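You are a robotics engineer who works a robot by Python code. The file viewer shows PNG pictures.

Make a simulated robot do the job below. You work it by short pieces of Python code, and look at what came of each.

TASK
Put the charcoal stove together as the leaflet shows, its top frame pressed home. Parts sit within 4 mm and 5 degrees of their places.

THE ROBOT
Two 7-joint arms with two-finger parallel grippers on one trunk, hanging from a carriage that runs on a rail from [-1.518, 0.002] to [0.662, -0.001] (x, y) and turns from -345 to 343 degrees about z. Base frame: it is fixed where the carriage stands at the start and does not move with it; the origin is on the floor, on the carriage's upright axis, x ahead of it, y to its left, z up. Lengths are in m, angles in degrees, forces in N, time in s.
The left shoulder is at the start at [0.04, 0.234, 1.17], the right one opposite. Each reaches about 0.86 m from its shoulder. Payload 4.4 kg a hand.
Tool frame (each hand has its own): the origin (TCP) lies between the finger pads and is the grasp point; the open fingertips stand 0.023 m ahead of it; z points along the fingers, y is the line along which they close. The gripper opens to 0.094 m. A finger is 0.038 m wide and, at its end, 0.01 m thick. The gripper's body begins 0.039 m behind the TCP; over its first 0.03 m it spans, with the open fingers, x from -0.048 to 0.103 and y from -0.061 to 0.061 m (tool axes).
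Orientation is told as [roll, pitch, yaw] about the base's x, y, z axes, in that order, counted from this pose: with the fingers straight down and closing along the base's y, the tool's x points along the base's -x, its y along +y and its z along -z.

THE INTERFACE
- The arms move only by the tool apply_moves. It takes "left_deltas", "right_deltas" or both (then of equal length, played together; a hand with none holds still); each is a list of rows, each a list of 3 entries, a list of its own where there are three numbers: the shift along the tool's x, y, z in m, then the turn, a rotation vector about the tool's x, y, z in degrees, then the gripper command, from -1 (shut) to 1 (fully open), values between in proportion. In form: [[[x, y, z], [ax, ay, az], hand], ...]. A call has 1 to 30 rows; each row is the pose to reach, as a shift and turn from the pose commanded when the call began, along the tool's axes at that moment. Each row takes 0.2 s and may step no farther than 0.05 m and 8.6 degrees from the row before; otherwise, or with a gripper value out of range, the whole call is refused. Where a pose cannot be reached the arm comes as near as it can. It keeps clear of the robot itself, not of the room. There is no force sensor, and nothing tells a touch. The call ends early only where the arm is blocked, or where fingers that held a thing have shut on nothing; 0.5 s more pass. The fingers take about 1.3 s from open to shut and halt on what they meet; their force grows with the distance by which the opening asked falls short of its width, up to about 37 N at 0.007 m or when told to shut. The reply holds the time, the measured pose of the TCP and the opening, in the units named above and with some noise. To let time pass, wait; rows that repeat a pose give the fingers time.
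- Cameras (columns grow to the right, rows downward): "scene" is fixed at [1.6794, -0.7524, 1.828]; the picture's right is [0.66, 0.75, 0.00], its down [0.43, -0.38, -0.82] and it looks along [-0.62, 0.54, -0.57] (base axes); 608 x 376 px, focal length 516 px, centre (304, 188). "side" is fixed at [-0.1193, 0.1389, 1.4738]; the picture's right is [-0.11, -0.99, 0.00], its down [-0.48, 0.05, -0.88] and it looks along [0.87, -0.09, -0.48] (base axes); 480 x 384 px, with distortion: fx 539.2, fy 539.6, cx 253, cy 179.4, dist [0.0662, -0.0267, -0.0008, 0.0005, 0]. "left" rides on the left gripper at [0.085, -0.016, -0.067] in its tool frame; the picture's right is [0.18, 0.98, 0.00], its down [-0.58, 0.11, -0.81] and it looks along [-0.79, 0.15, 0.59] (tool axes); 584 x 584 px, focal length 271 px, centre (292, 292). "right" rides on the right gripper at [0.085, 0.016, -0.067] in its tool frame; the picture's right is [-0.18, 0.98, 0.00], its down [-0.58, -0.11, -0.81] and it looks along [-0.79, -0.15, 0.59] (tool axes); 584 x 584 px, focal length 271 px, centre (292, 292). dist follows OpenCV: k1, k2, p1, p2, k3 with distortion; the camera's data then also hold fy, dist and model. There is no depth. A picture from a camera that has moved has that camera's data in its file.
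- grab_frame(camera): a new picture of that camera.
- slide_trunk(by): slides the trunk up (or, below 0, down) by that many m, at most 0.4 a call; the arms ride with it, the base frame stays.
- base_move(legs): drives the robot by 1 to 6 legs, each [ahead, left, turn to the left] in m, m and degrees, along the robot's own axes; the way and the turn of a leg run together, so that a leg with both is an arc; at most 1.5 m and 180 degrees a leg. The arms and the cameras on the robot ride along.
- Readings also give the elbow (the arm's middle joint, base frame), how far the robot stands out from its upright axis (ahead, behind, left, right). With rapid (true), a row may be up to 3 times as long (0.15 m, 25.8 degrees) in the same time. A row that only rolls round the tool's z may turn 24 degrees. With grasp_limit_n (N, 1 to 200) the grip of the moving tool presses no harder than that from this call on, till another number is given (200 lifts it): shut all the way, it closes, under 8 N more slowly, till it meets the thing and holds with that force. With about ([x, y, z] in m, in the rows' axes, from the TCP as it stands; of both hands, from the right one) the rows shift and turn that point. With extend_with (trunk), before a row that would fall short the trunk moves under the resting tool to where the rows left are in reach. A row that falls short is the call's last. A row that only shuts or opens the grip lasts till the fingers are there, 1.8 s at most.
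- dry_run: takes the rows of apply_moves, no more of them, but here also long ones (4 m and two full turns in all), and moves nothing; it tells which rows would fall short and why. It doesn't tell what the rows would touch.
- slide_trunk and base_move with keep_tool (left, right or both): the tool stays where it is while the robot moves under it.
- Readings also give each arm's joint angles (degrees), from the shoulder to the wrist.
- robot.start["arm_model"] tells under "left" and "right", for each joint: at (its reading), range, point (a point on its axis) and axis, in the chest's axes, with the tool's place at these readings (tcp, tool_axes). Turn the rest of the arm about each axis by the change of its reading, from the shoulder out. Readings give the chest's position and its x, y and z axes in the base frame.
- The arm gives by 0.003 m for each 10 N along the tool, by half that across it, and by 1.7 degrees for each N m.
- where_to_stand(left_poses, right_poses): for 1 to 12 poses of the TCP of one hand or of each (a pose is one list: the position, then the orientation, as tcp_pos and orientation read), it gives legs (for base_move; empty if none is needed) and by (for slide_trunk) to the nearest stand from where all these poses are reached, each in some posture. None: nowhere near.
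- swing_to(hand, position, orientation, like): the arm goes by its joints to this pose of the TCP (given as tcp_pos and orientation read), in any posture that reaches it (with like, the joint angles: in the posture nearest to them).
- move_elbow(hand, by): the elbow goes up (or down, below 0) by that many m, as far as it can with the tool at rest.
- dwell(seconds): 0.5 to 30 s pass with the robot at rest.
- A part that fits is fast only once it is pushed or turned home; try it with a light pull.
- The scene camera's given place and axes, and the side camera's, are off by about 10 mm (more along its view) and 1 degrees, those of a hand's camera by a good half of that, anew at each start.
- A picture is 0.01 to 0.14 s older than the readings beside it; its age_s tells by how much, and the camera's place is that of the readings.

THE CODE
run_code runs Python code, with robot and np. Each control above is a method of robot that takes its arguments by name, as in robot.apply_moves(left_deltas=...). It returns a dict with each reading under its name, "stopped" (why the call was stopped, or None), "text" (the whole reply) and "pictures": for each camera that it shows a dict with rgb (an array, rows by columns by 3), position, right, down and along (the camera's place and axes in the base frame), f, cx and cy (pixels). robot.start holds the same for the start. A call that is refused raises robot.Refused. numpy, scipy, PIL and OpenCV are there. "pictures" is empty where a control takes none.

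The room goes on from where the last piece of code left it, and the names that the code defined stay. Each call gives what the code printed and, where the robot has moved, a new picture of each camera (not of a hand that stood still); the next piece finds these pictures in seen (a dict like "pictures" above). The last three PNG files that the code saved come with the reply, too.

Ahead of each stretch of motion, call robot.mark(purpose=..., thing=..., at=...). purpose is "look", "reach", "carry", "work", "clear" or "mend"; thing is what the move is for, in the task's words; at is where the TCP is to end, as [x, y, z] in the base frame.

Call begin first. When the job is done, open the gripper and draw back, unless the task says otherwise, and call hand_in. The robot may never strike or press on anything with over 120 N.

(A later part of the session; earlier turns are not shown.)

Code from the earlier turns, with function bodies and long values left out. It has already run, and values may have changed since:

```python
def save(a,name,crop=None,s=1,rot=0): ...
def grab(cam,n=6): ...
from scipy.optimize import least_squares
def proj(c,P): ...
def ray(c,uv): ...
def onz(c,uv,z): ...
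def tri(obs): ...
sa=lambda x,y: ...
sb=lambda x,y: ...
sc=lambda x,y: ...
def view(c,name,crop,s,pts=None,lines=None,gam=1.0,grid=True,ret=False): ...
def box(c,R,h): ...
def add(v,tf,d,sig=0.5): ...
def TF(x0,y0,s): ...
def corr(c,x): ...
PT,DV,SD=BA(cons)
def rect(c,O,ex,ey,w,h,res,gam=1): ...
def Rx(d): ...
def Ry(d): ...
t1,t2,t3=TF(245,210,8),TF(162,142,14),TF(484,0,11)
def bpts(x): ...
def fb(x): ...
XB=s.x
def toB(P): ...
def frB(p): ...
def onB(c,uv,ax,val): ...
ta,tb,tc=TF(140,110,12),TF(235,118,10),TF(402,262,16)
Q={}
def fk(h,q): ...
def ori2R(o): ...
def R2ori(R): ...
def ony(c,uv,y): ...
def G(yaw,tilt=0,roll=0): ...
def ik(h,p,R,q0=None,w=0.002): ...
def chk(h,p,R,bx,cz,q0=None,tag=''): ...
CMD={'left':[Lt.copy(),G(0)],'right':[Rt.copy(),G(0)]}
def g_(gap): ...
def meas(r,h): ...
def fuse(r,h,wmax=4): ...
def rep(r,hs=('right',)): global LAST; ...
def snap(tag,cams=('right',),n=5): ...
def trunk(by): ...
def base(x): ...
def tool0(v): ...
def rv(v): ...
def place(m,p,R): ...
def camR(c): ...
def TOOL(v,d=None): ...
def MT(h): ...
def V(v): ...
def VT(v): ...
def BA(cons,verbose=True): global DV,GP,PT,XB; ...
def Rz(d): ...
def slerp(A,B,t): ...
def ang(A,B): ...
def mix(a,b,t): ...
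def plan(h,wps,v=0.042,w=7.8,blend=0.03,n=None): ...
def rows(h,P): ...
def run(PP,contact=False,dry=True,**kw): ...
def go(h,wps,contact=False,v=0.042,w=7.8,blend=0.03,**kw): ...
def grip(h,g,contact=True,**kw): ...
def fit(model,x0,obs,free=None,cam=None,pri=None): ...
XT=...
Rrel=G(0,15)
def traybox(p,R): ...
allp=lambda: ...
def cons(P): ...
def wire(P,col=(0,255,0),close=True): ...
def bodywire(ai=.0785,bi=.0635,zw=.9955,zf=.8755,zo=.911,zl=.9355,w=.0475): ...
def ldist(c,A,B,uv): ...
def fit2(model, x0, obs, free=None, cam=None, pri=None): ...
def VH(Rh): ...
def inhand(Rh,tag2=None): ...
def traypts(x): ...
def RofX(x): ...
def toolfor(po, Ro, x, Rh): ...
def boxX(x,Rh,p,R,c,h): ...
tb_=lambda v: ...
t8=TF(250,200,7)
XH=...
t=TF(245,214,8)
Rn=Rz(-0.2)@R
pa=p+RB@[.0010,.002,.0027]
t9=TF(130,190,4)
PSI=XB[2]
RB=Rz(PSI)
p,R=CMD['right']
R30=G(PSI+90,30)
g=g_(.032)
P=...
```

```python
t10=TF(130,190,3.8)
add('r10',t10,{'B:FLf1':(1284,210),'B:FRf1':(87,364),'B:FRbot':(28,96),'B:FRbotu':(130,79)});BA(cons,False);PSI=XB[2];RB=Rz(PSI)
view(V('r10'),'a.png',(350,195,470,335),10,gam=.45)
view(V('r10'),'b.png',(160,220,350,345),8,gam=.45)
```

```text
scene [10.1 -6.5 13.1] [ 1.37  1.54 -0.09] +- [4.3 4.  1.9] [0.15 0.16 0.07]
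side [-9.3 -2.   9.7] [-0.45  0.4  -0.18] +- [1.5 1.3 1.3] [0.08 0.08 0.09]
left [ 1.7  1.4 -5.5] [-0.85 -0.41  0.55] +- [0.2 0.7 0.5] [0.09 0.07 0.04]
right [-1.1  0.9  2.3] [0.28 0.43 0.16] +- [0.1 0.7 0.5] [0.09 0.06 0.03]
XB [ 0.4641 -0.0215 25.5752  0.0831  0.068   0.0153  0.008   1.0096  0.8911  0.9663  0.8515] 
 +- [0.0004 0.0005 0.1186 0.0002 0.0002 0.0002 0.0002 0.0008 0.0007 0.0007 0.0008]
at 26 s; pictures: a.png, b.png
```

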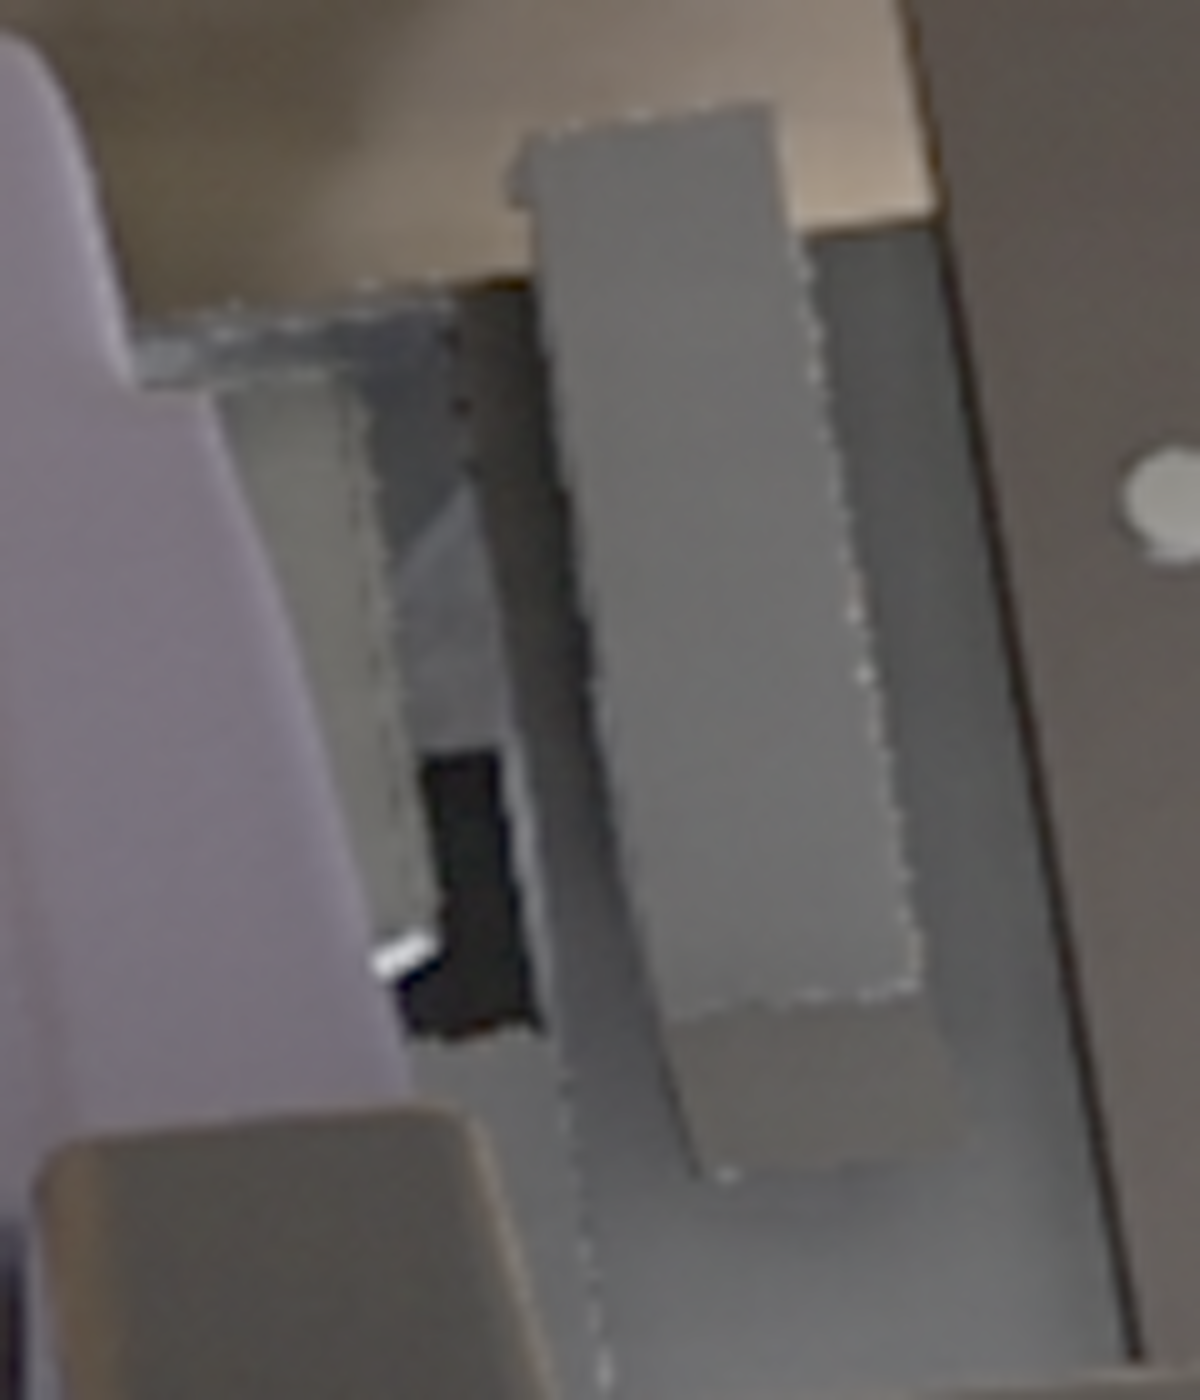

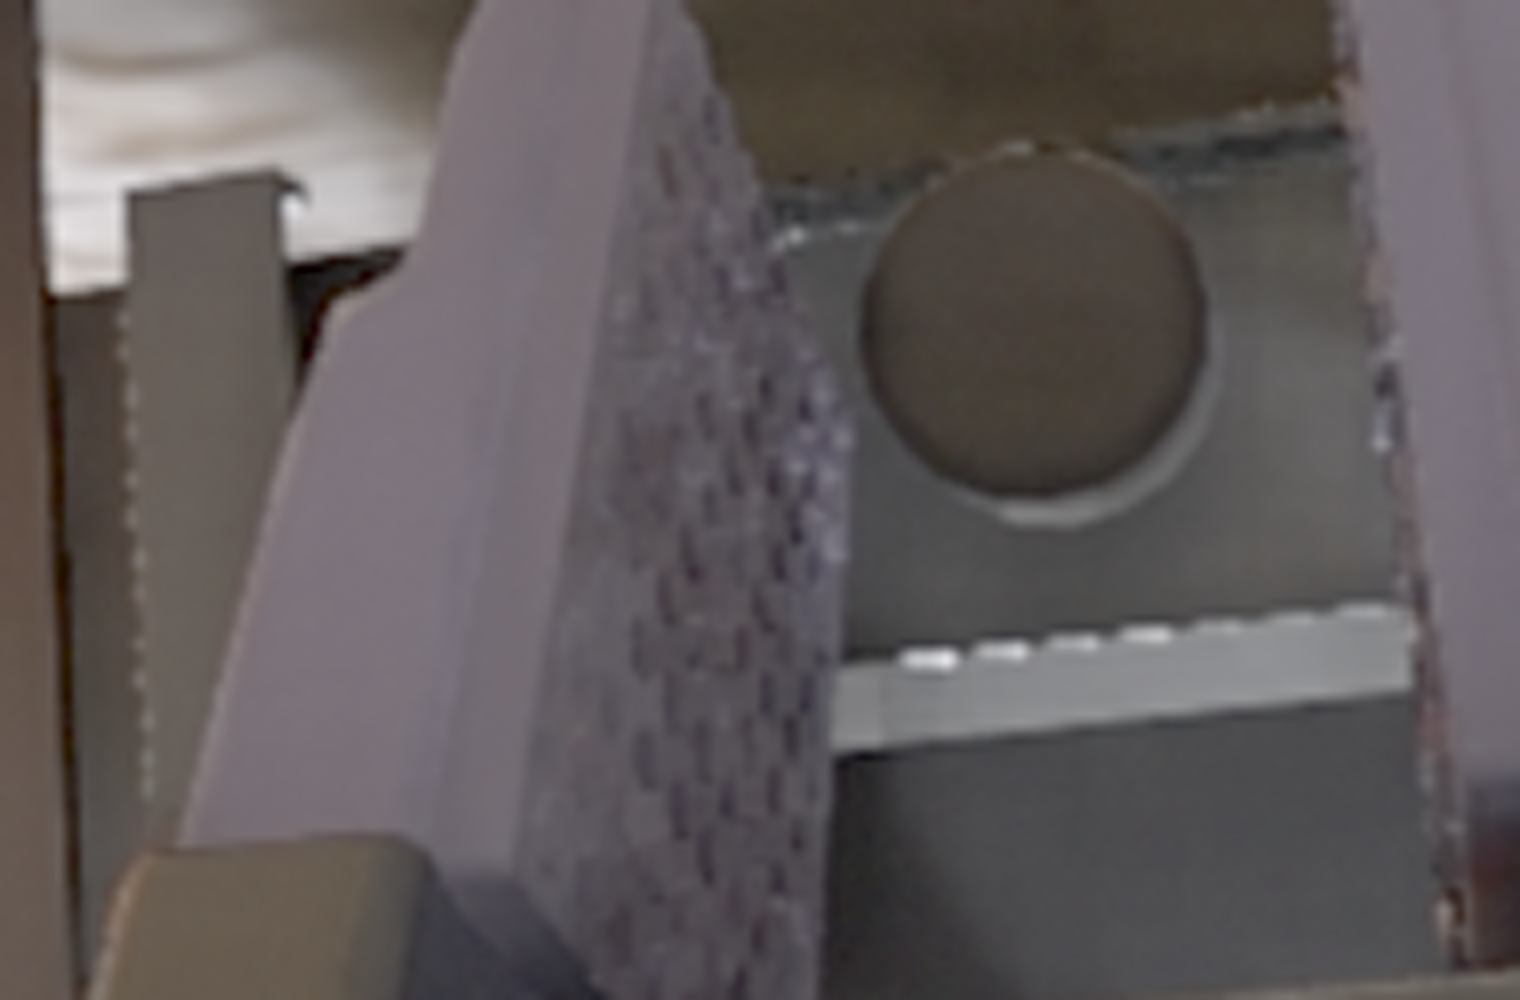

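```python
A_,B_,C_=TF(350,195,10),TF(160,220,8),TF(370,195,9)
def sym(obsL,obsR):
    def f(x): return np.concatenate([proj(V(v),frB([-x[0],x[1],x[2]]))-uv for v,uv in obsL]+[proj(V(v),frB(x))-uv for v,uv in obsR])
    s=least_squares(f,[.05,-.07,.88]);return s.x,np.round(s.fun,1)
print('guide bot outer',*sym([('r10',A_(775,100)),('r9',C_(428,370))],[('r10',B_(124,190))]))
print('guide bot inner',*sym([('r10',A_(524,138)),('r9',C_(240,398))],[('r10',B_(277,167)),('right',t3(262,103))]))
print('guide knee outer',*sym([('r10',A_(924,986)),('r9',C_(583,1028))],[]))
print('flare top inner',*sym([('r10',A_(700,1180)),('r9',C_(407,1168))],[('right',t3(497,185))]))
print('flare top outer',*sym([('r10',A_(975,1150)),('r9',C_(632,1146))],[('right',t3(493,385))]))
c=V('r10')
print('wall bottom',[onB(c,uv,1,-.0652) for uv in(A_(935,217),A_(480,283),B_(55,297),B_(350,254))])
print('opening',[onB(c,uv,1,-.0652) for uv in(A_(560,1028),B_(840,757),B_(1400,688),A_(455,320),B_(1300,128))])
def trB(x): return traypts(np.r_[frB(x[:3]),PSI+90+x[3],0,0,XT[6:]])
print('tray FLb on floor',[onB(c,uv,2,.8755) for uv in(A_(362,366),B_(790,236))])
fit2(trB,[0,-.0625,.8755,0],[('r10',A_,[('FLb',(362,366)),('FL',(442,935))]),('r10',B_,[(('FL','FR'),(930,657)),(('FL','FR'),(1360,607)),(('FLb','FRb'),(790,234))])],free=[0,1,2])
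print('stop',onB(c,A_(506,190),0,-.0505),onB(c,B_(305,187),0,.0505),'side flare',onB(V('right'),t3(585,285),1,-.0652),onB(V('right'),t3(530,268),1,-.0652))
print(toB(TOOL('r10')[0]))
```

```text
guide bot outer [ 0.0608 -0.0701  0.871 ] [-0.3  0.1  0.2  0.3 -0.3 -0.3]
guide bot inner [ 0.0502 -0.0703  0.8712] [ 0.1  0.3  0.2  0.  -0.2 -0.2 -0.3 -0.6]
guide knee outer [ 0.061  -0.0701  0.9109] [-0.1  0.   0.1 -0.1]
flare top inner [ 0.0498 -0.0725  0.918 ] [-1.  -0.3 -0.8 -0.1  1.4  3.3]
flare top outer [ 0.0605 -0.0738  0.918 ] [ 0.1  0.1 -0.2 -0.2  0.1  0.2]
wall bottom [array([-0.0687, -0.0652,  0.8758]), array([-0.0487, -0.0652,  0.8758]), array([ 0.0689, -0.0652,  0.8759]), array([ 0.0481, -0.0652,  0.8759])]
opening [array([-0.0473, -0.0652,  0.9107]), array([ 0.0185, -0.0652,  0.9116]), array([-0.0154, -0.0652,  0.911 ]), array([-0.0474, -0.0652,  0.8774]), array([-0.0134, -0.0652,  0.8766])]
tray FLb on floor [array([-0.0455, -0.0539,  0.8755]), array([ 0.0217, -0.0542,  0.8755])]
fit [ 0.0001 -0.056   0.876   0.    ] 
 +- [0.0002 0.0009 0.0002] 
 res [-0.2 -0.2  0.1  0.2 -0.2  0.   0.2]
stop [-0.0505 -0.0652  0.8715] [ 0.0505 -0.066   0.8713] side flare [ 0.0607 -0.0652  0.9118] [ 0.0611 -0.0652  0.9035]
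[-0.0001 -0.09    0.9006]
at 26 s; pictures: none, as the robot has not moved
```

```python
sd,scn=V('side'),V('scene')
for n,(p,q) in {'doorFar':(tb(549,62),sb(412,735)),'doorNear':(tb(630,255),sb(170,543)),'tabTop':(tb(683,157),sb(235,675)),'tabBot':(tb(678,232),sb(238,712))}.items(): Q[n]=tri([(sd,np.array(p)),(scn,np.array(q))])[0];print(n,Q[n])
dc=(Q['doorFar']+Q['doorNear'])/2
pg=dc+[0,-.0316,-.0016];Rg=G(90,28);BX2=0.47;dx=np.array([BX2-0.0985,0,0])
robot.mark(purpose='clear',thing='ash tray',at=frB([0,-.15,.93]).tolist())
go('right',[(frB([0,-.145,.912]),None,g_(.05),.025),(frB([0.02,-.17,.975]),None,None),(pg+[0,-.045,.065]-dx,Rg,g_(.06))]);snap('11',('right','scene'))
robot.mark(purpose='reach',thing='door',at=pg.tolist())
base(BX2);snap('12',('right','scene','side'))
```

```text
doorFar [ 1.1523 -0.0938  0.9135]
doorNear [ 1.0367 -0.0934  0.9137]
tabTop [ 1.0941 -0.1177  0.912 ]
tabBot [ 1.0938 -0.1164  0.8922]
t 28.1 stopped None base [0.0996, -0.0005, 0.5] chest [0.0983, -0.0001, 1.301]
  right [ 0.7237 -0.1695  0.9776] [0.3, -28.0, 89.9] gap 0.06 dmm [0.7 0.7 0.6] ddeg [0.   0.26 0.04] 
    q [72.5, 33.3, -89.3, 69.4, 104.6, -61.4, -61.6] elb [0.4549, -0.4138, 1.2022]
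["right joints allow a turn about the tool's z of: [260.0, -110.0]"]
t 30.7 stopped None base [0.4697, -0.0005, 0.4] chest [0.4716, 0.0001, 1.2995]
  left [1.0208 0.2208 1.3837] [-0.1, 0.0, 0.4] gap 0.0941 dmm [-1.   0.3  0. ] ddeg [-0.  0.  0.] 
    q [106.8, 35.8, -75.7, 82.9, 101.7, -115.2, 51.5] elb [0.8125, 0.4277, 1.4012]
  right [ 1.0953 -0.1696  0.9777] [0.2, -28.0, 89.9] gap 0.06 dmm [0.4 0.4 0.6] ddeg [ 0.    0.11 -0.02] 
    q [72.5, 33.4, -89.3, 69.5, 104.5, -61.3, -61.6] elb [0.8284, -0.4123, 1.2041]
at 31 s; pictures: scene, right, left, side
```

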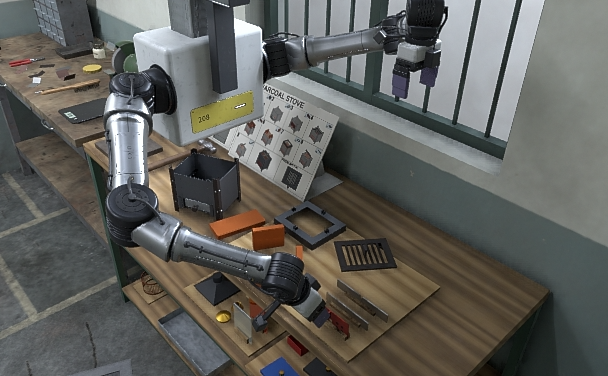

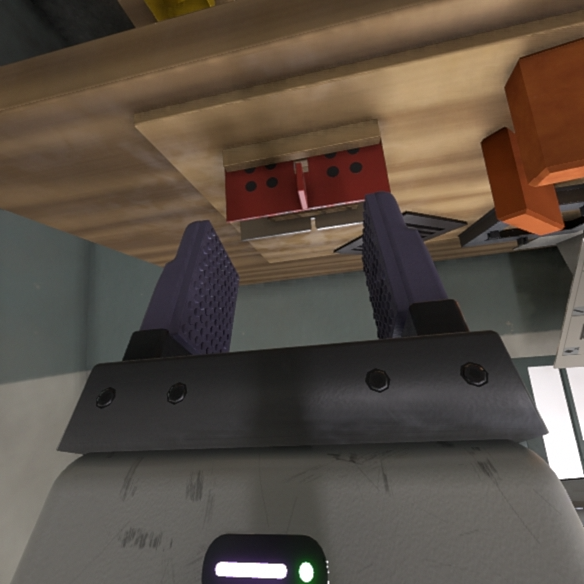

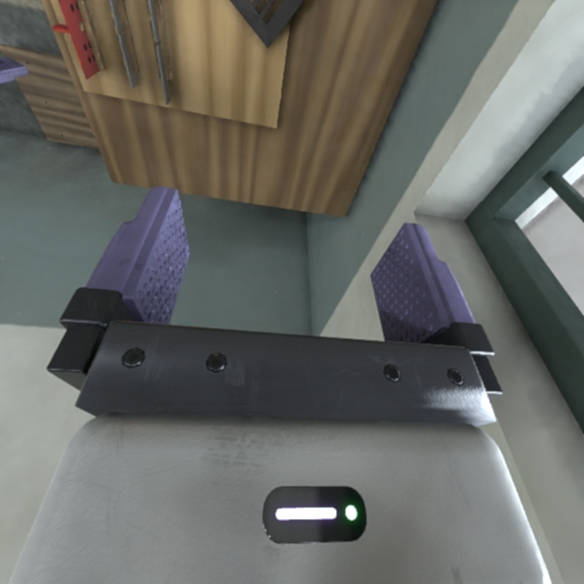

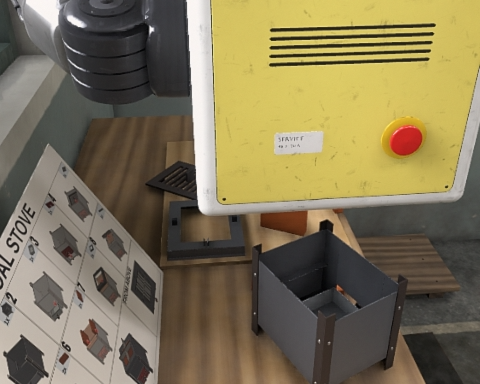

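```python
snap('12',('left',))
view(V('r12'),'a.png',(120,100,410,260),5.5,gam=.55,pts=[Q[n] for n in('doorFar','doorNear','tabTop','tabBot')]+[PT['bdFR'],PT['gc']])
view(V('l12'),'b.png',(40,0,300,140),6,gam=.6,pts=[Q[n] for n in('doorFar','doorNear','tabTop','tabBot')]+allp())
view(V('side12'),'c.png',(285,260,385,335),14,gam=.6,lines=box(frB([0,0,.8773+.0143]),RB,[.045,.062,.0143]))
```

```text
at 31 s; pictures: a.png, b.png, c.png
```

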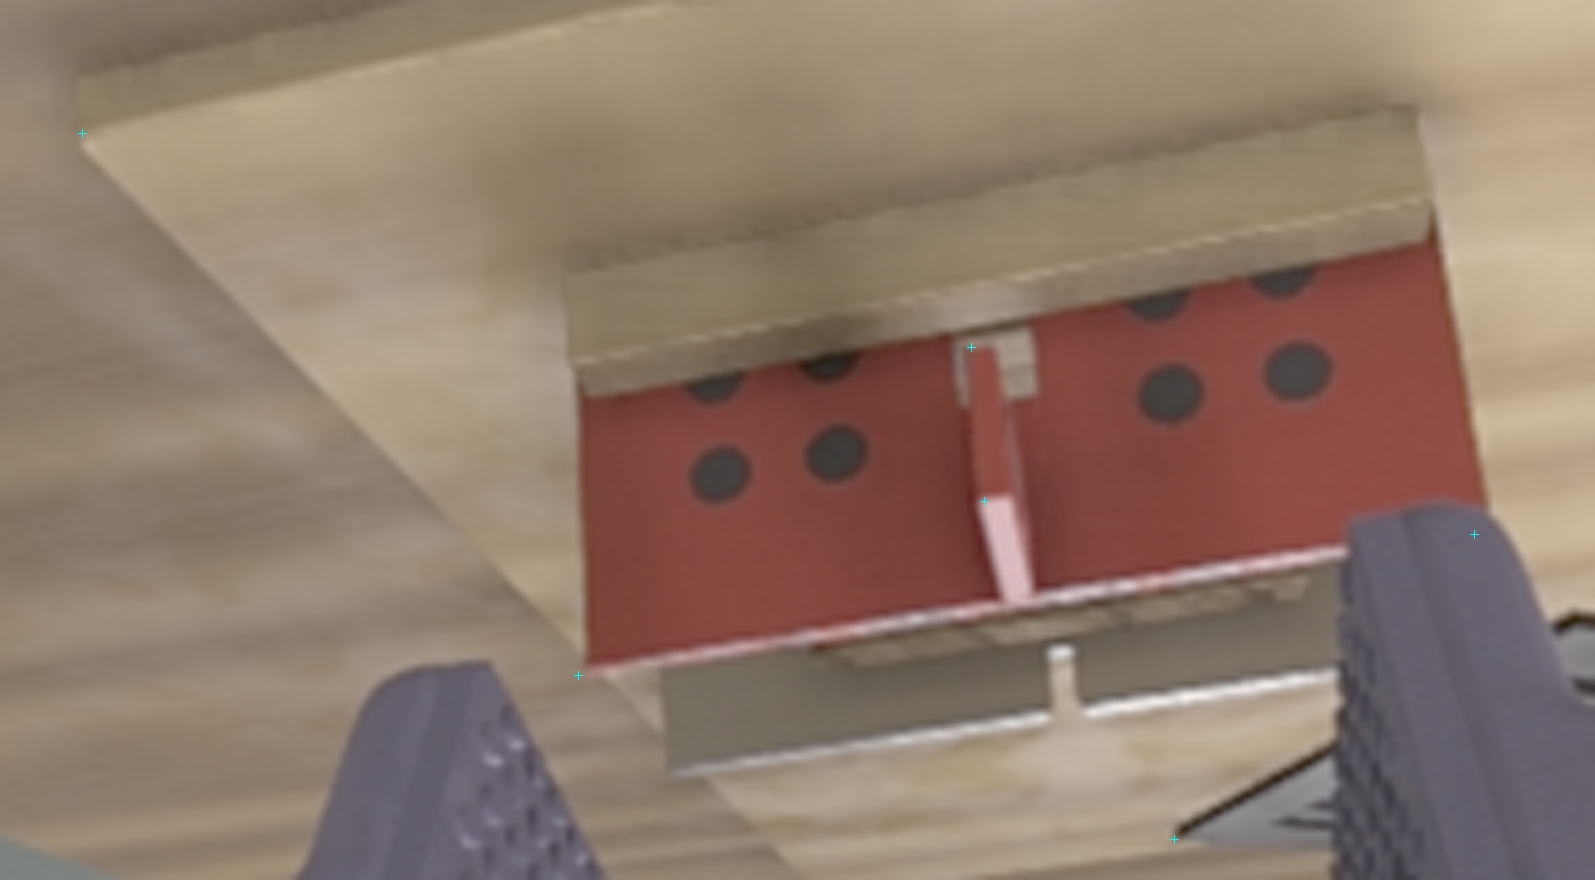

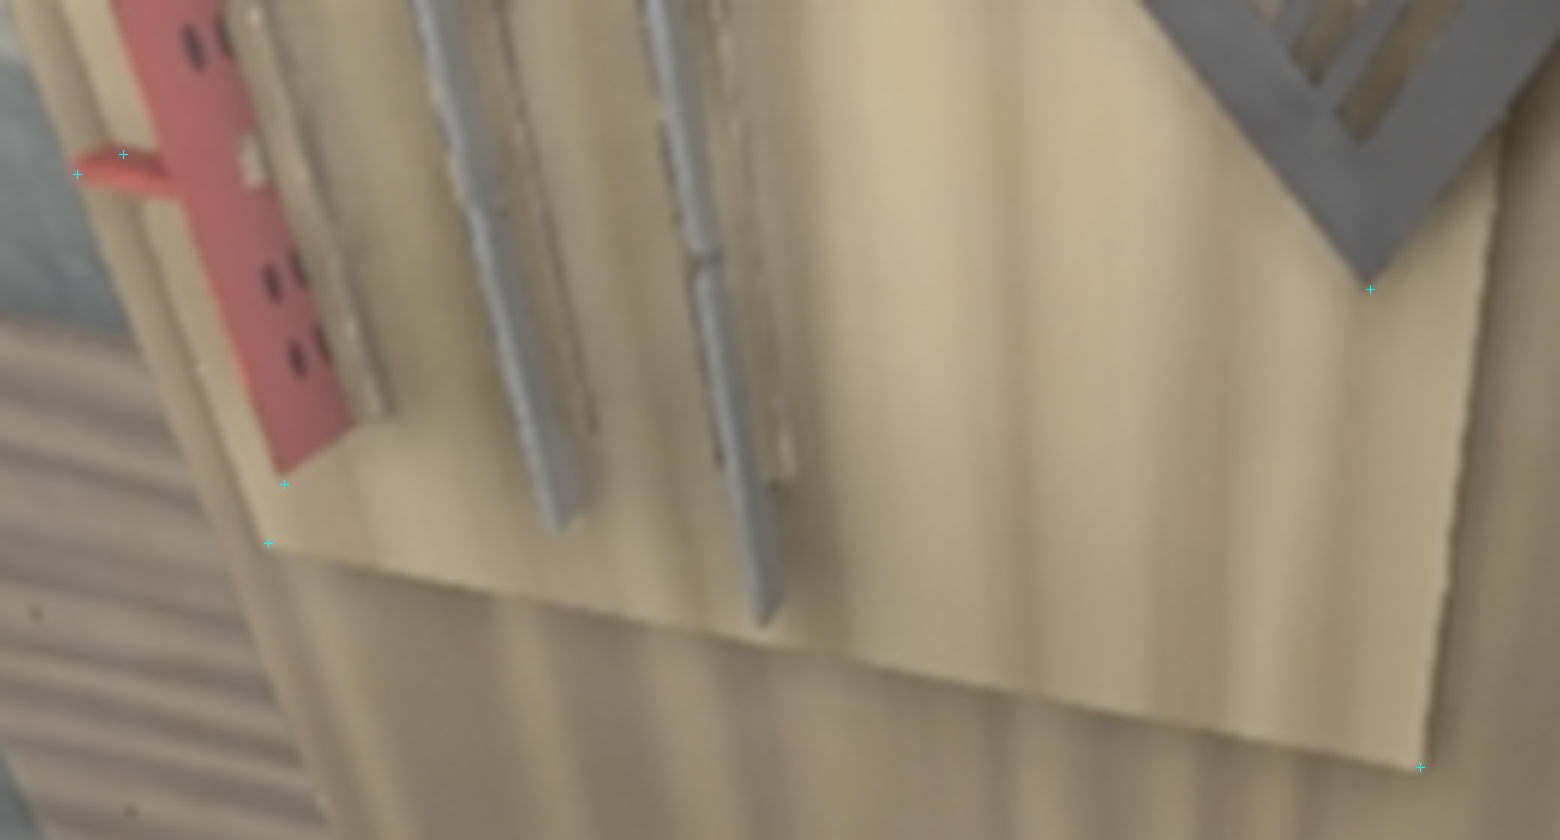

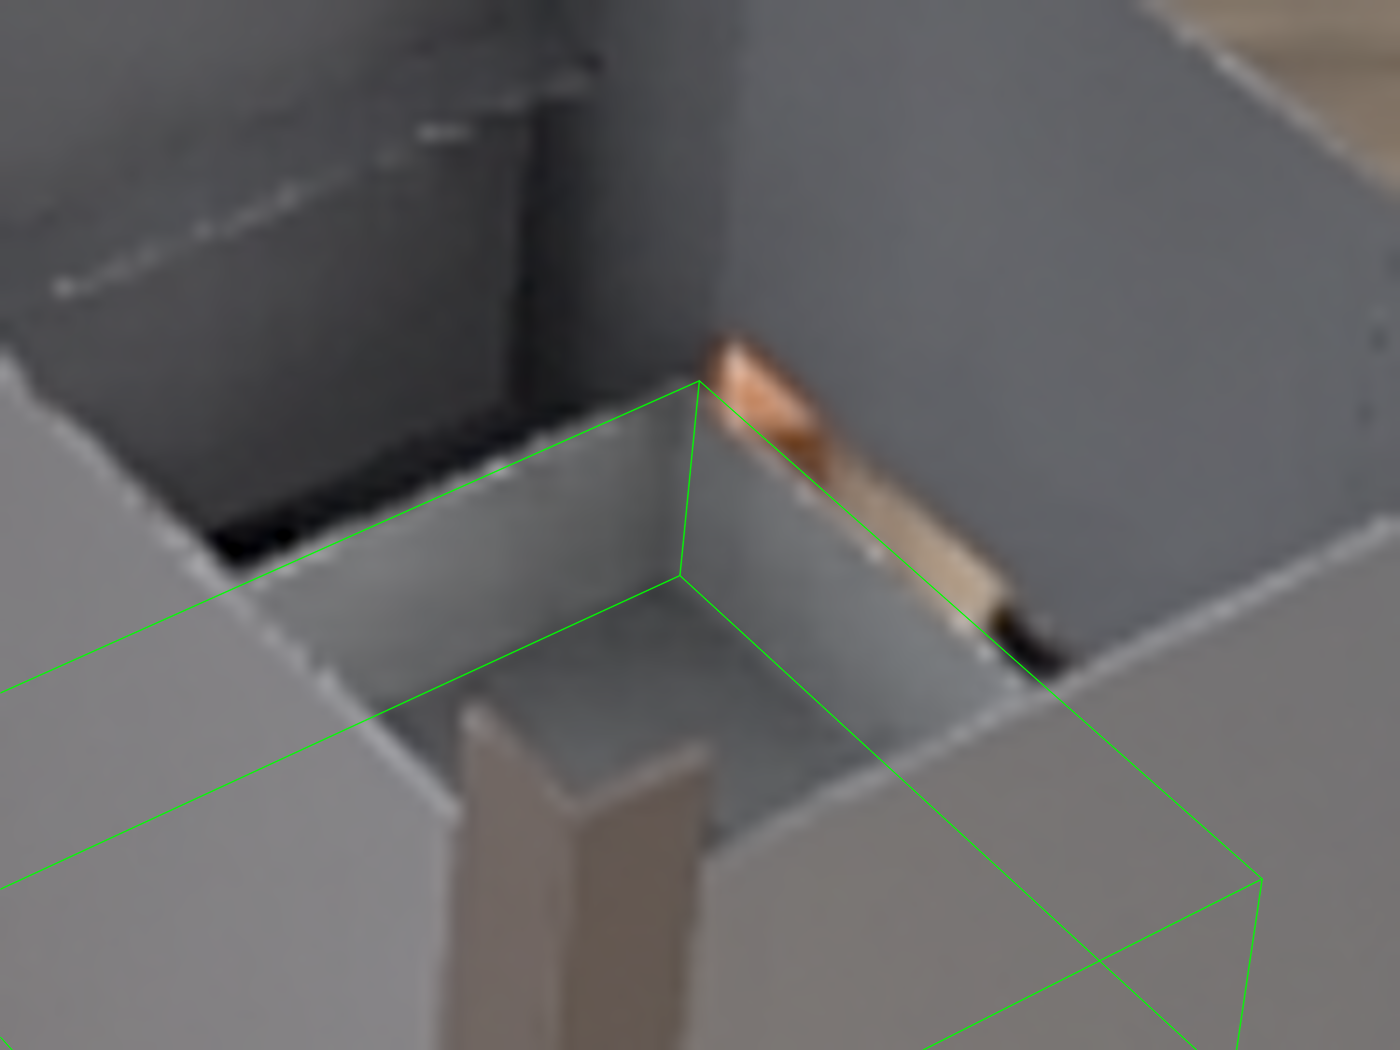

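```python
t12,tl12=TF(120,100,5.5),TF(40,0,6)
add('r12',t12,{'bdFR':(79,141),'gc':(1175,841),'h1':(720,475),'h2':(836,453),'h3':(1170,394)})
add('l12',tl12,{'bdFR':(268,548),'bdFL':(1420,772),'gc':(1369,292)})
BA(cons,False);PSI=XB[2];RB=Rz(PSI)
def doorpts(x):
    # origin: top centre of the front face; x into the stove, y left
    p=x[:3];R=RofX(x);W,a,b,hz,tl,th,H=x[6:13]
    d={'TR':(0,-W/2,0),'TL':(0,W/2,0),'BR':(0,-W/2,-H),'BL':(0,W/2,-H),'h1':(0,-a,-hz),'h2':(0,-b,-hz),'h3':(0,b,-hz),'h4':(0,a,-hz),'tT':(-tl,0,0),'tB':(-tl,0,-th),'t0':(0,0,0),
    'g1':(.0015,-a,-hz),'g2':(.0015,-b,-hz),'g3':(.0015,b,-hz)}
    return {k:p+R@np.array(v) for k,v in d.items()}
td=TF(305,272,14)
XD=fit2(doorpts,[1.094,-.094,.913,90,0,0,.115,.04,.024,.025,.024,.02,.055],[('r12',t12,[('h1',(720,475)),('h2',(836,453)),('h3',(1170,394)),('h4',(1298,371)),('TR',(586,668)),('tT',(996,496)),('tB',(983,346)),(('TL','BL'),(1486,490)),(('TL','BL'),(1438,240)),(('TR','BR'),(579,400)),(('TR','TL'),(1320,547))]),
('l12',tl12,[('g1',(297,361)),('g2',(272,284)),('g3',(193,48)),('TR',(279,478)),('tT',(73,170))]),('scene',td,[('TL',(128,358)),('TR',(614,742))]),('side',tb,[('TR',(551,62)),('TL',(632,255))])],free=range(12))
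print(PT['bdFR'],TOOL('r12')[0],CMD['right'][0])
```

```text
scene [10.6 -6.4 13.1] [ 1.38  1.52 -0.09] +- [4.  4.  1.9] [0.15 0.15 0.07]
side [-9.2 -2.1  9.6] [-0.45  0.39 -0.18] +- [1.4 1.3 1.3] [0.08 0.08 0.09]
left [ 1.7  1.5 -5.7] [-0.83 -0.4   0.55] +- [0.2 0.6 0.5] [0.08 0.07 0.04]
right [-1.1  0.9  2.2] [0.28 0.42 0.16] +- [0.1 0.6 0.5] [0.08 0.06 0.03]
XB [ 0.4641 -0.0216 25.5776  0.0831  0.068   0.0153  0.008   1.0097  0.8912  0.9663  0.8516] 
 +- [0.0004 0.0005 0.1181 0.0002 0.0002 0.0002 0.0002 0.0008 0.0007 0.0007 0.0007]
fit [ 1.0926 -0.0947  0.9126 89.8693 -2.6402 -0.0657  0.1157  0.0382  0.0221  0.0248  0.0235  0.0191  0.055 ] 
 +- [0.0001 0.0003 0.0002 0.2028 0.7097 0.1698 0.0003 0.0002 0.0002 0.0003 0.0005 0.0004] 
 res [-0.  -0.1  0.1  0.1  0.2  0.   0.   0.1  0.3 -0.1 -0.1  0.1 -0.5  0.1  0.3 -0.3  0.4 -0.4  0.2 -0.1  0.2  0.   0.4  0.1 -0.1 -0.1  0.  -0.2 -0.6  0.  -0.8
 -0.   0.4  0.7  0.5  0.9]
[ 1.1923 -0.1357  0.8583] [ 1.0958 -0.1704  0.9775] [ 1.0953 -0.1696  0.9777]
at 31 s; pictures: none, as the robot has not moved
```

```python
XD[12]=.0543
pg=XD[:3]+[0,-.0306,-.0022];Rg=G(89.9,29)
robot.mark(purpose='reach',thing='door',at=pg.tolist())
go('right',[(pg+[0,-.012,.012],Rg,g_(.03),.03),(pg,Rg,g_(.024),.012)],blend=.01)
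r=grip('right',-1);snap('13')
if 0.0005<r['right_finger_gap']<0.006:
    robot.mark(purpose='carry',thing='door',at=frB([0,-.098,.925]).tolist())
    dx=np.array([0.4706-0.10,0,0])
    go('right',[(pg+[0,-.001,.03],None,None,.015),(pg+[0,-.005,.075],None,None,.03),(frB([0,-.125,.995])+dx,G(PSI+90,27))],blend=.02);snap('14',('right','scene'))
    base(0.10);snap('15',('right','scene'))
```

```text
t 32.0 stopped None base [0.4701, -0.0006, 0.4] chest [0.4717, 0.0002, 1.2995]
  right [ 1.0923 -0.1235  0.9111] [0.1, -29.1, 89.8] gap 0.0253 dmm [-0.3  1.8  0.7] ddeg [ 0.1   0.09 -0.05] 
    q [66.2, 26.1, -88.6, 62.0, 102.2, -56.2, -63.7] elb [0.8344, -0.3691, 1.1593]
["right joints allow a turn about the tool's z of: [260.0, -110.0]"]
t 33.0 stopped None base [0.4701, -0.0006, 0.4] chest [0.4717, 0.0001, 1.2995]
  right [ 1.0936 -0.1241  0.9108] [0.1, -29.1, 89.8] gap 0.0033 dmm [1.2 0.3 0. ] ddeg [ 0.05  0.04 -0.03] 
    q [66.2, 26.0, -88.6, 61.8, 102.3, -56.3, -63.9] elb [0.8344, -0.3691, 1.1593]
["right joints allow a turn about the tool's z of: [260.0, -110.0]"]
t 35.5 stopped None base [0.4701, -0.0006, 0.4] chest [0.4717, 0.0002, 1.2995]
  right [ 0.8893 -0.1353  0.9934] [-0.2, -26.8, 115.5] gap 0.0033 dmm [ 0.6 -1.  -1.6] ddeg [-0.1  -0.25 -0.17] 
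    q [73.1, 46.9, -96.0, 112.9, 94.0, -60.6, -54.6] elb [0.7775, -0.4842, 1.2138]
["right joints allow a turn about the tool's z of: [230.0, -110.0]"]
t 38.3 stopped None base [0.0965, -0.0014, 0.3] chest [0.0991, 0.0013, 1.3007]
  left [0.6492 0.2221 1.3832] [-0.1, 0.0, 0.4] gap 0.0941 dmm [ 0.1  1.3 -0.5] ddeg [-0.  0.  0.] 
    q [106.8, 35.8, -75.7, 82.9, 101.7, -115.2, 51.5] elb [0.4407, 0.431, 1.4029]
  right [ 0.5175 -0.1346  0.994 ] [-0.2, -26.8, 115.5] gap 0.0033 dmm [ 0.3  0.1 -0.5] ddeg [-0.07 -0.16 -0.11] 
    q [73.1, 46.8, -96.0, 112.8, 94.0, -60.6, -54.6] elb [0.4081, -0.4825, 1.2194]
at 38 s; pictures: scene, right, left, side
```

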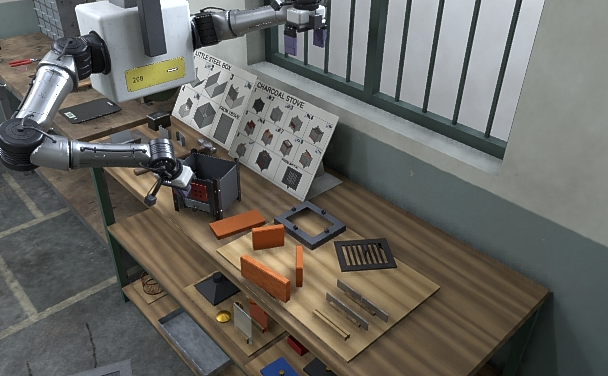

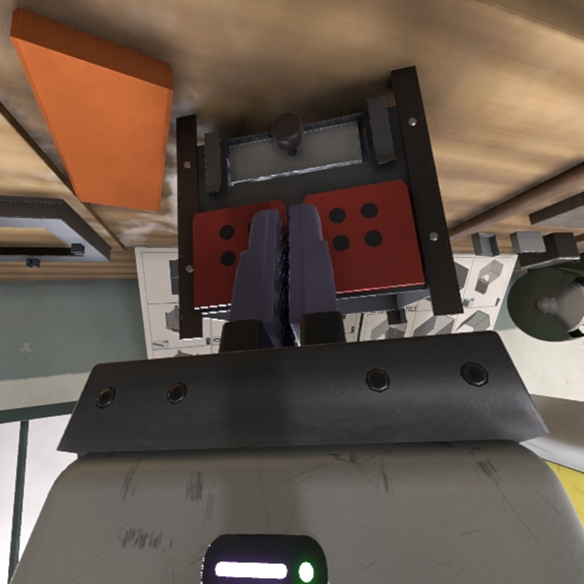

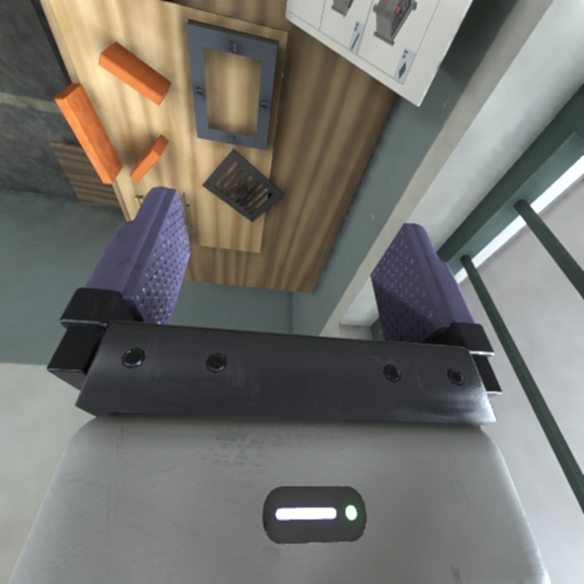

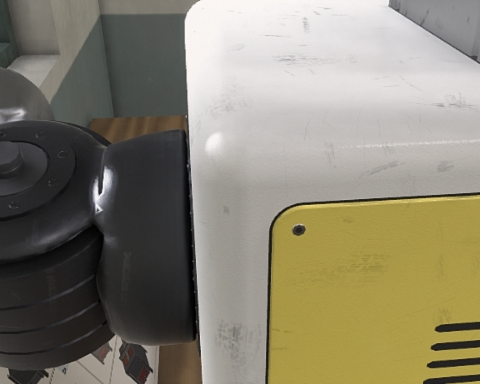

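```python
view(V('r15'),'a.png',(165,100,305,345),6.4,gam=.55,pts=allp())
view(V('r15'),'b.png',(300,55,475,330),5.7,gam=.55,pts=allp())
view(V('r14'),'c.png',(180,165,440,320),6,gam=.6)
```

```text
at 38 s; pictures: a.png, b.png, c.png
```

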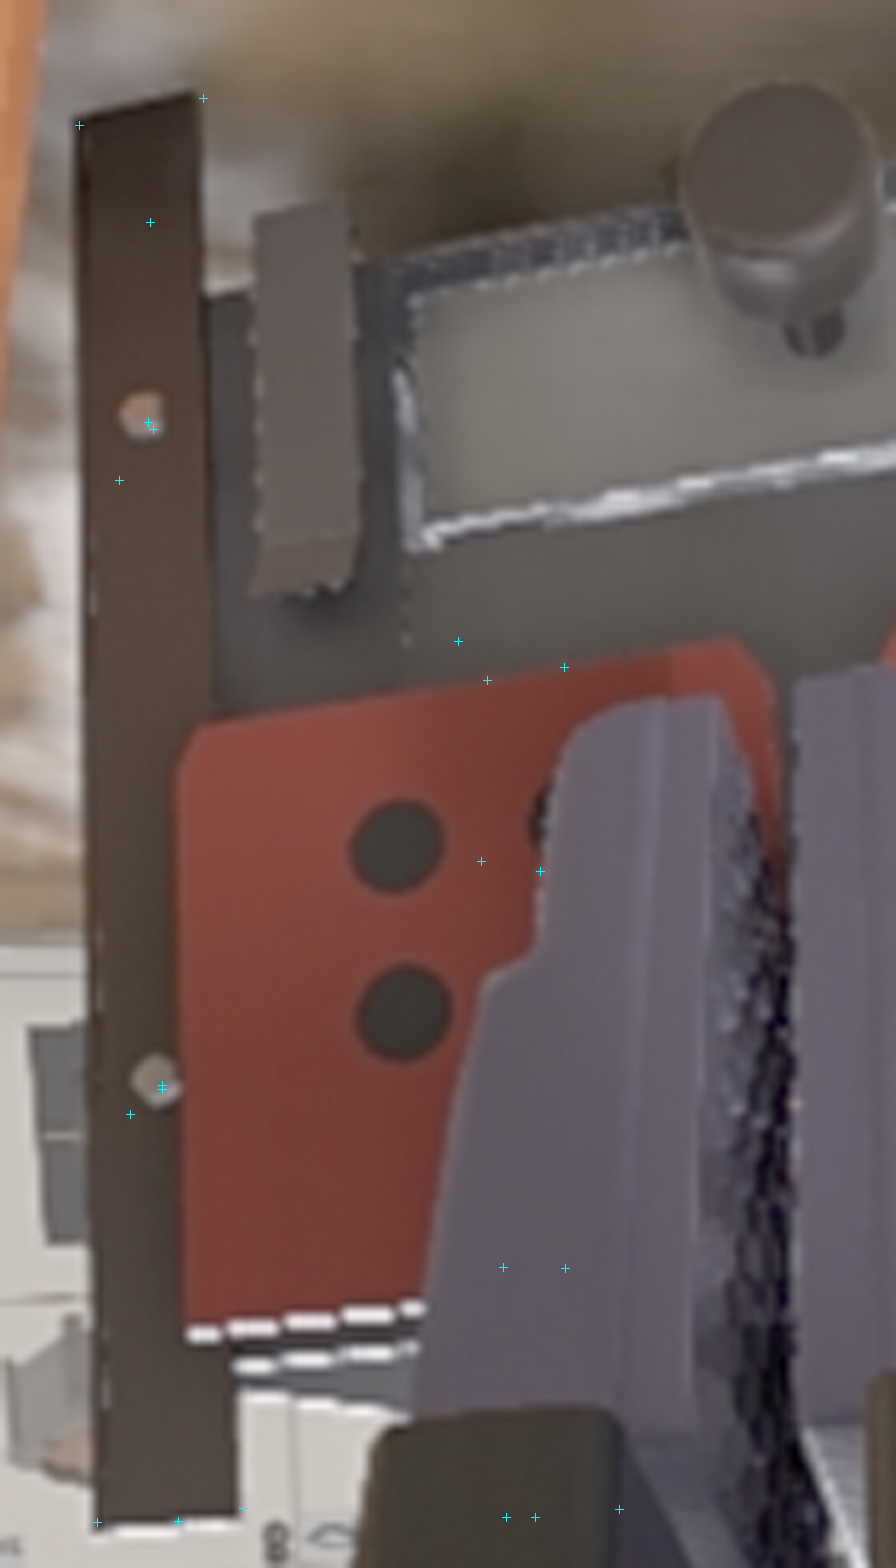

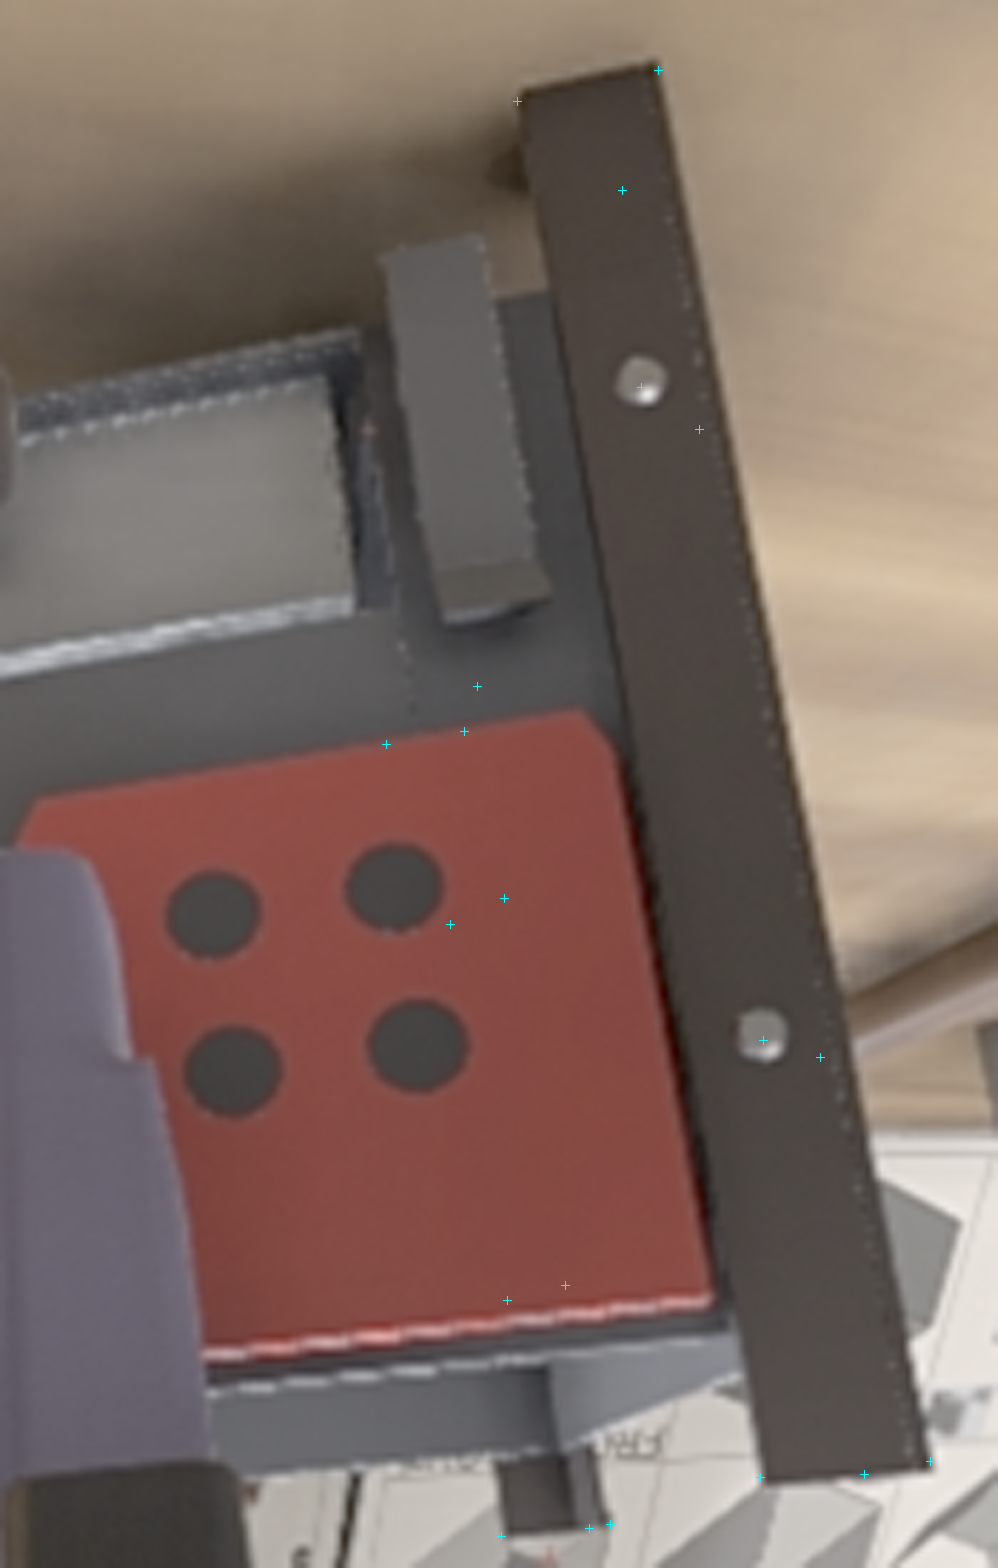

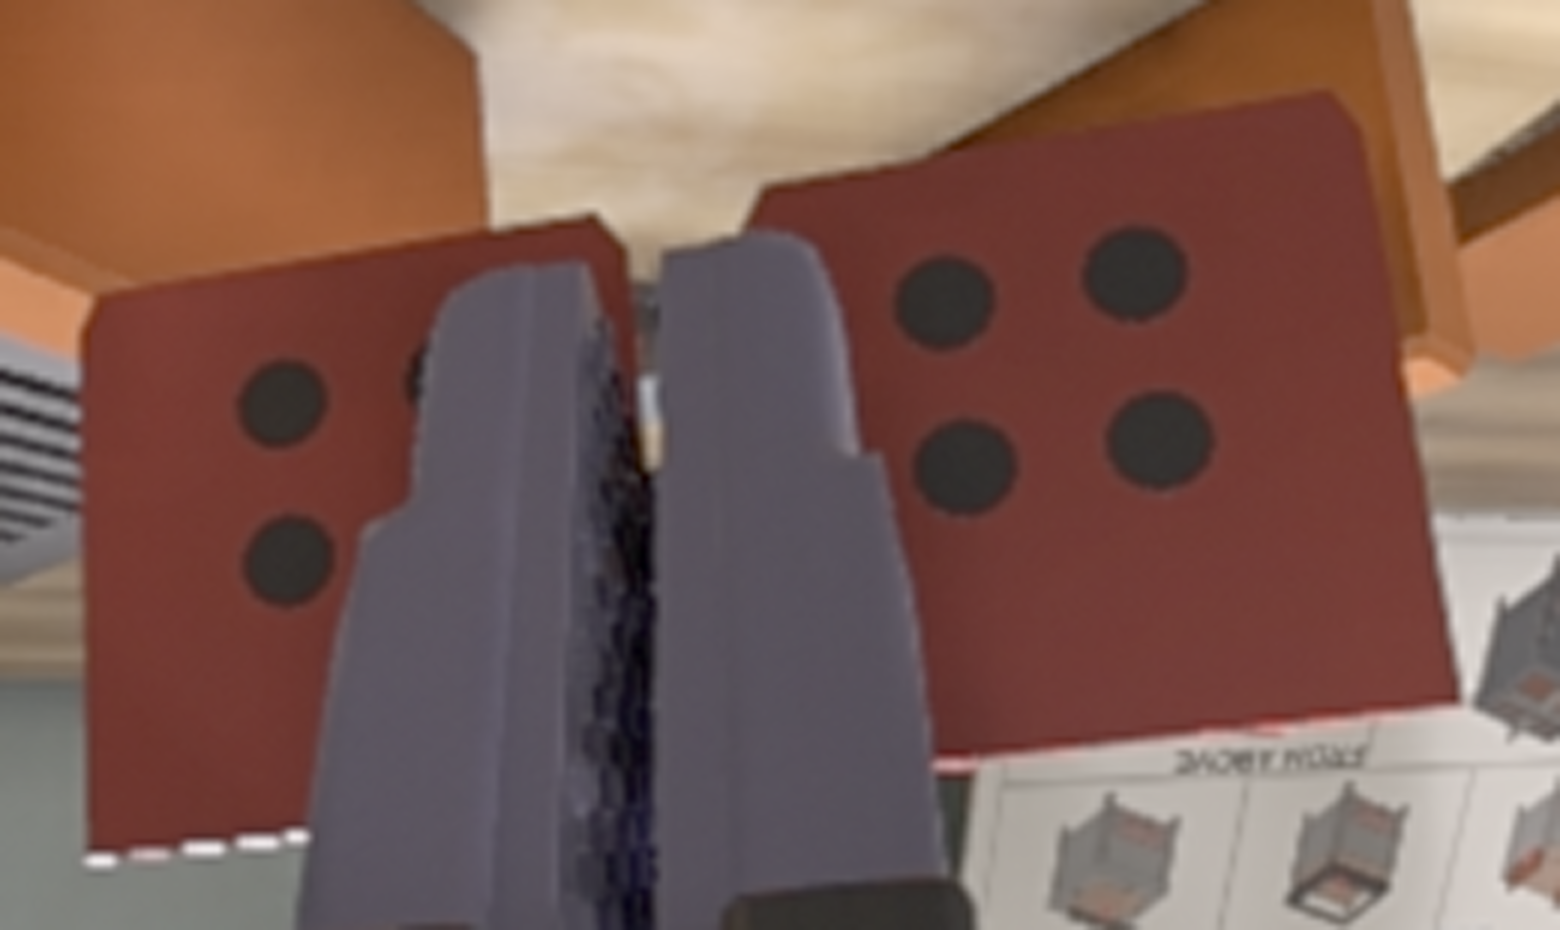

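```python
a15,b15,c14=TF(165,100,6.4),TF(300,55,5.7),TF(180,165,6)
add('r15',a15,{'B:FRbot':(73,117),'B:FRbotu':(196,89),'B:FRf1':(141,414),'B:FRf2':(156,1080),'B:FRtop':(90,1529),'B:FRtopu':(239,1516)})
add('r15',b15,{'B:FLbot':(660,59),'B:FLbotu':(520,91),'B:FLf1':(641,380),'B:FLf2':(763,1035),'B:FLtop':(932,1469),'B:FLtopu':(763,1484),'B:BLtopu':(501,1536)})
BA(cons);PSI=XB[2];RB=Rz(PSI)
print('tray FLb',*sym([('r10',A_(362,366)),('r15',b15(327,376))],[('r15',a15(412,296))]))
print('wall bottom@leg',*sym([('r10',A_(455,286)),('r15',b15(361,324))],[('r15',a15(391,258))]))
print('knee',*sym([('r10',A_(924,986)),('r9',C_(583,1028)),('r15',b15(536,554))],[('r15',a15(256,547))]))
dp0=doorpts
def doorpts(x):
    d=dp0(x);z=RofX(x)[:,2]
    for i in'1234': d['k'+i]=d['h'+i]-z*x[13]
    return d
Rh=G(0,27)
XDh=fit2(doorpts,np.r_[.03,0,.002,0,0,0,XD[6:13],.014],[('r14',c14,[('h1',(288,561)),('h3',(965,467)),('h4',(1160,440)),('k1',(283,404)),('k3',(944,303)),('k4',(1135,273)),('TR',(88,855)),('TL',(1462,702)),(('TR','BR'),(81,345)),(('TL','BL'),(1362,135))]+[(('BR','BL'),q) for q in((100,295),(1328,88),(595,213),(767,186))])],free=[0,1,2,3,4,5,6,8,9,12,13],cam=VH(Rh))
print(toB(TOOL('r15')[0]),R2ori(TOOL('r15')[1]),toB(CMD['right'][0]),R2ori(CMD['right'][1]))
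print(a15(404,1013),c14(288,561),b15(418,1045),c14(1160,440))
```

```text
scene n 40 rms 0.31 [('tFL', [-1.8, -0.2])] 
side n 42 rms 0.31 [] 
left n 16 rms 0.32 [] [0.2 0.2 0.5]
right n 10 rms 0.31 [] [0.1 0.1 0.1]
l2 n 4 rms 0.27 [] [-0.2 -0.1 -0. ]
r3 n 6 rms 0.09 [] [0.3 0.  0.5]
r5 n 2 rms 0.13 [] [-0.3 -0.3 -0.2]
r6 n 3 rms 0.26 [] [0.4 0.  0. ]
r7 n 9 rms 0.21 [] [ 0.  -0.1 -0.4]
r8 n 2 rms 0.18 [] [ 0.1  0.  -0. ]
r9 n 6 rms 0.22 [] [-0.   0.1  0.2]
r10 n 4 rms 0.28 [] [ 0.  -0.1  0. ]
r12 n 2 rms 0.1 [] [-0.1 -0.1 -0.3]
l12 n 3 rms 0.11 [] [-0.2  0.1 -0.1]
r15 n 13 rms 0.19 [] [-0.4  0.5  0. ]
grip left [0.3 0.1 0.4 0.4 0.5 0.8 1.1 0.3]
grip right [0.1 0.1 0.4 0.2 0.3 1.  0.7 0.3]
scene [10.5 -6.3 13.1] [ 1.37  1.52 -0.1 ] +- [4.  4.  1.9] [0.15 0.15 0.07]
side [-9.4 -2.8  9.3] [-0.48  0.4  -0.21] +- [1.4 1.2 1.3] [0.07 0.08 0.09]
left [ 1.7  1.1 -5.5] [-0.85 -0.4   0.55] +- [0.2 0.6 0.5] [0.08 0.07 0.04]
right [-1.1  0.6  2.4] [0.23 0.44 0.16] +- [0.1 0.6 0.5] [0.07 0.05 0.03]
XB [ 0.4642 -0.0217 25.5958  0.083   0.0681  0.0152  0.008   1.0102  0.891   0.9661  0.8515] 
 +- [0.0003 0.0005 0.0976 0.0002 0.0002 0.0001 0.0001 0.0007 0.0007 0.0007 0.0007]
tray FLb [ 0.0438 -0.0632  0.8785] [ 1.1  0.3  0.6 -0.3  2.4 -0.6]
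wall bottom@leg [ 0.0471 -0.0666  0.8761] [-0.2 -0.1 -0.3  0.5 -0.8 -0.2]
knee [ 0.0606 -0.071   0.9109] [ 0.1  0.2  0.1 -0.2  0.2 -0.2  0.7  0.1]
fit [ 0.0309 -0.0003  0.0013  0.5693 -1.0519  0.1138  0.1158  0.0382  0.0222  0.0247  0.0235  0.0191  0.0535  0.015 ] 
 +- [0.0005 0.0002 0.0002 0.3791 0.5812 0.1459 0.0004 0.0002 0.0002 0.0003 0.0002] 
 res [ 0.  -0.  -0.1  0.  -0.1  0.  -0.2  0.1  0.1 -0.1 -0.   0.   0.1 -0.   0.2 -0.  -0.   0.1 -0.1 -0.3  0.   0.3]
[ 0.0003 -0.1244  0.9942] [ -0.1362 -26.9573 115.5836] [-0.0007 -0.1248  0.994 ] [ -0.2 -26.8 115.5]
(228.125, 258.28125) (228.0, 258.5) (373.3333333333333, 238.33333333333331) (373.33333333333337, 238.33333333333331)
at 38 s; pictures: none, as the robot has not moved
```

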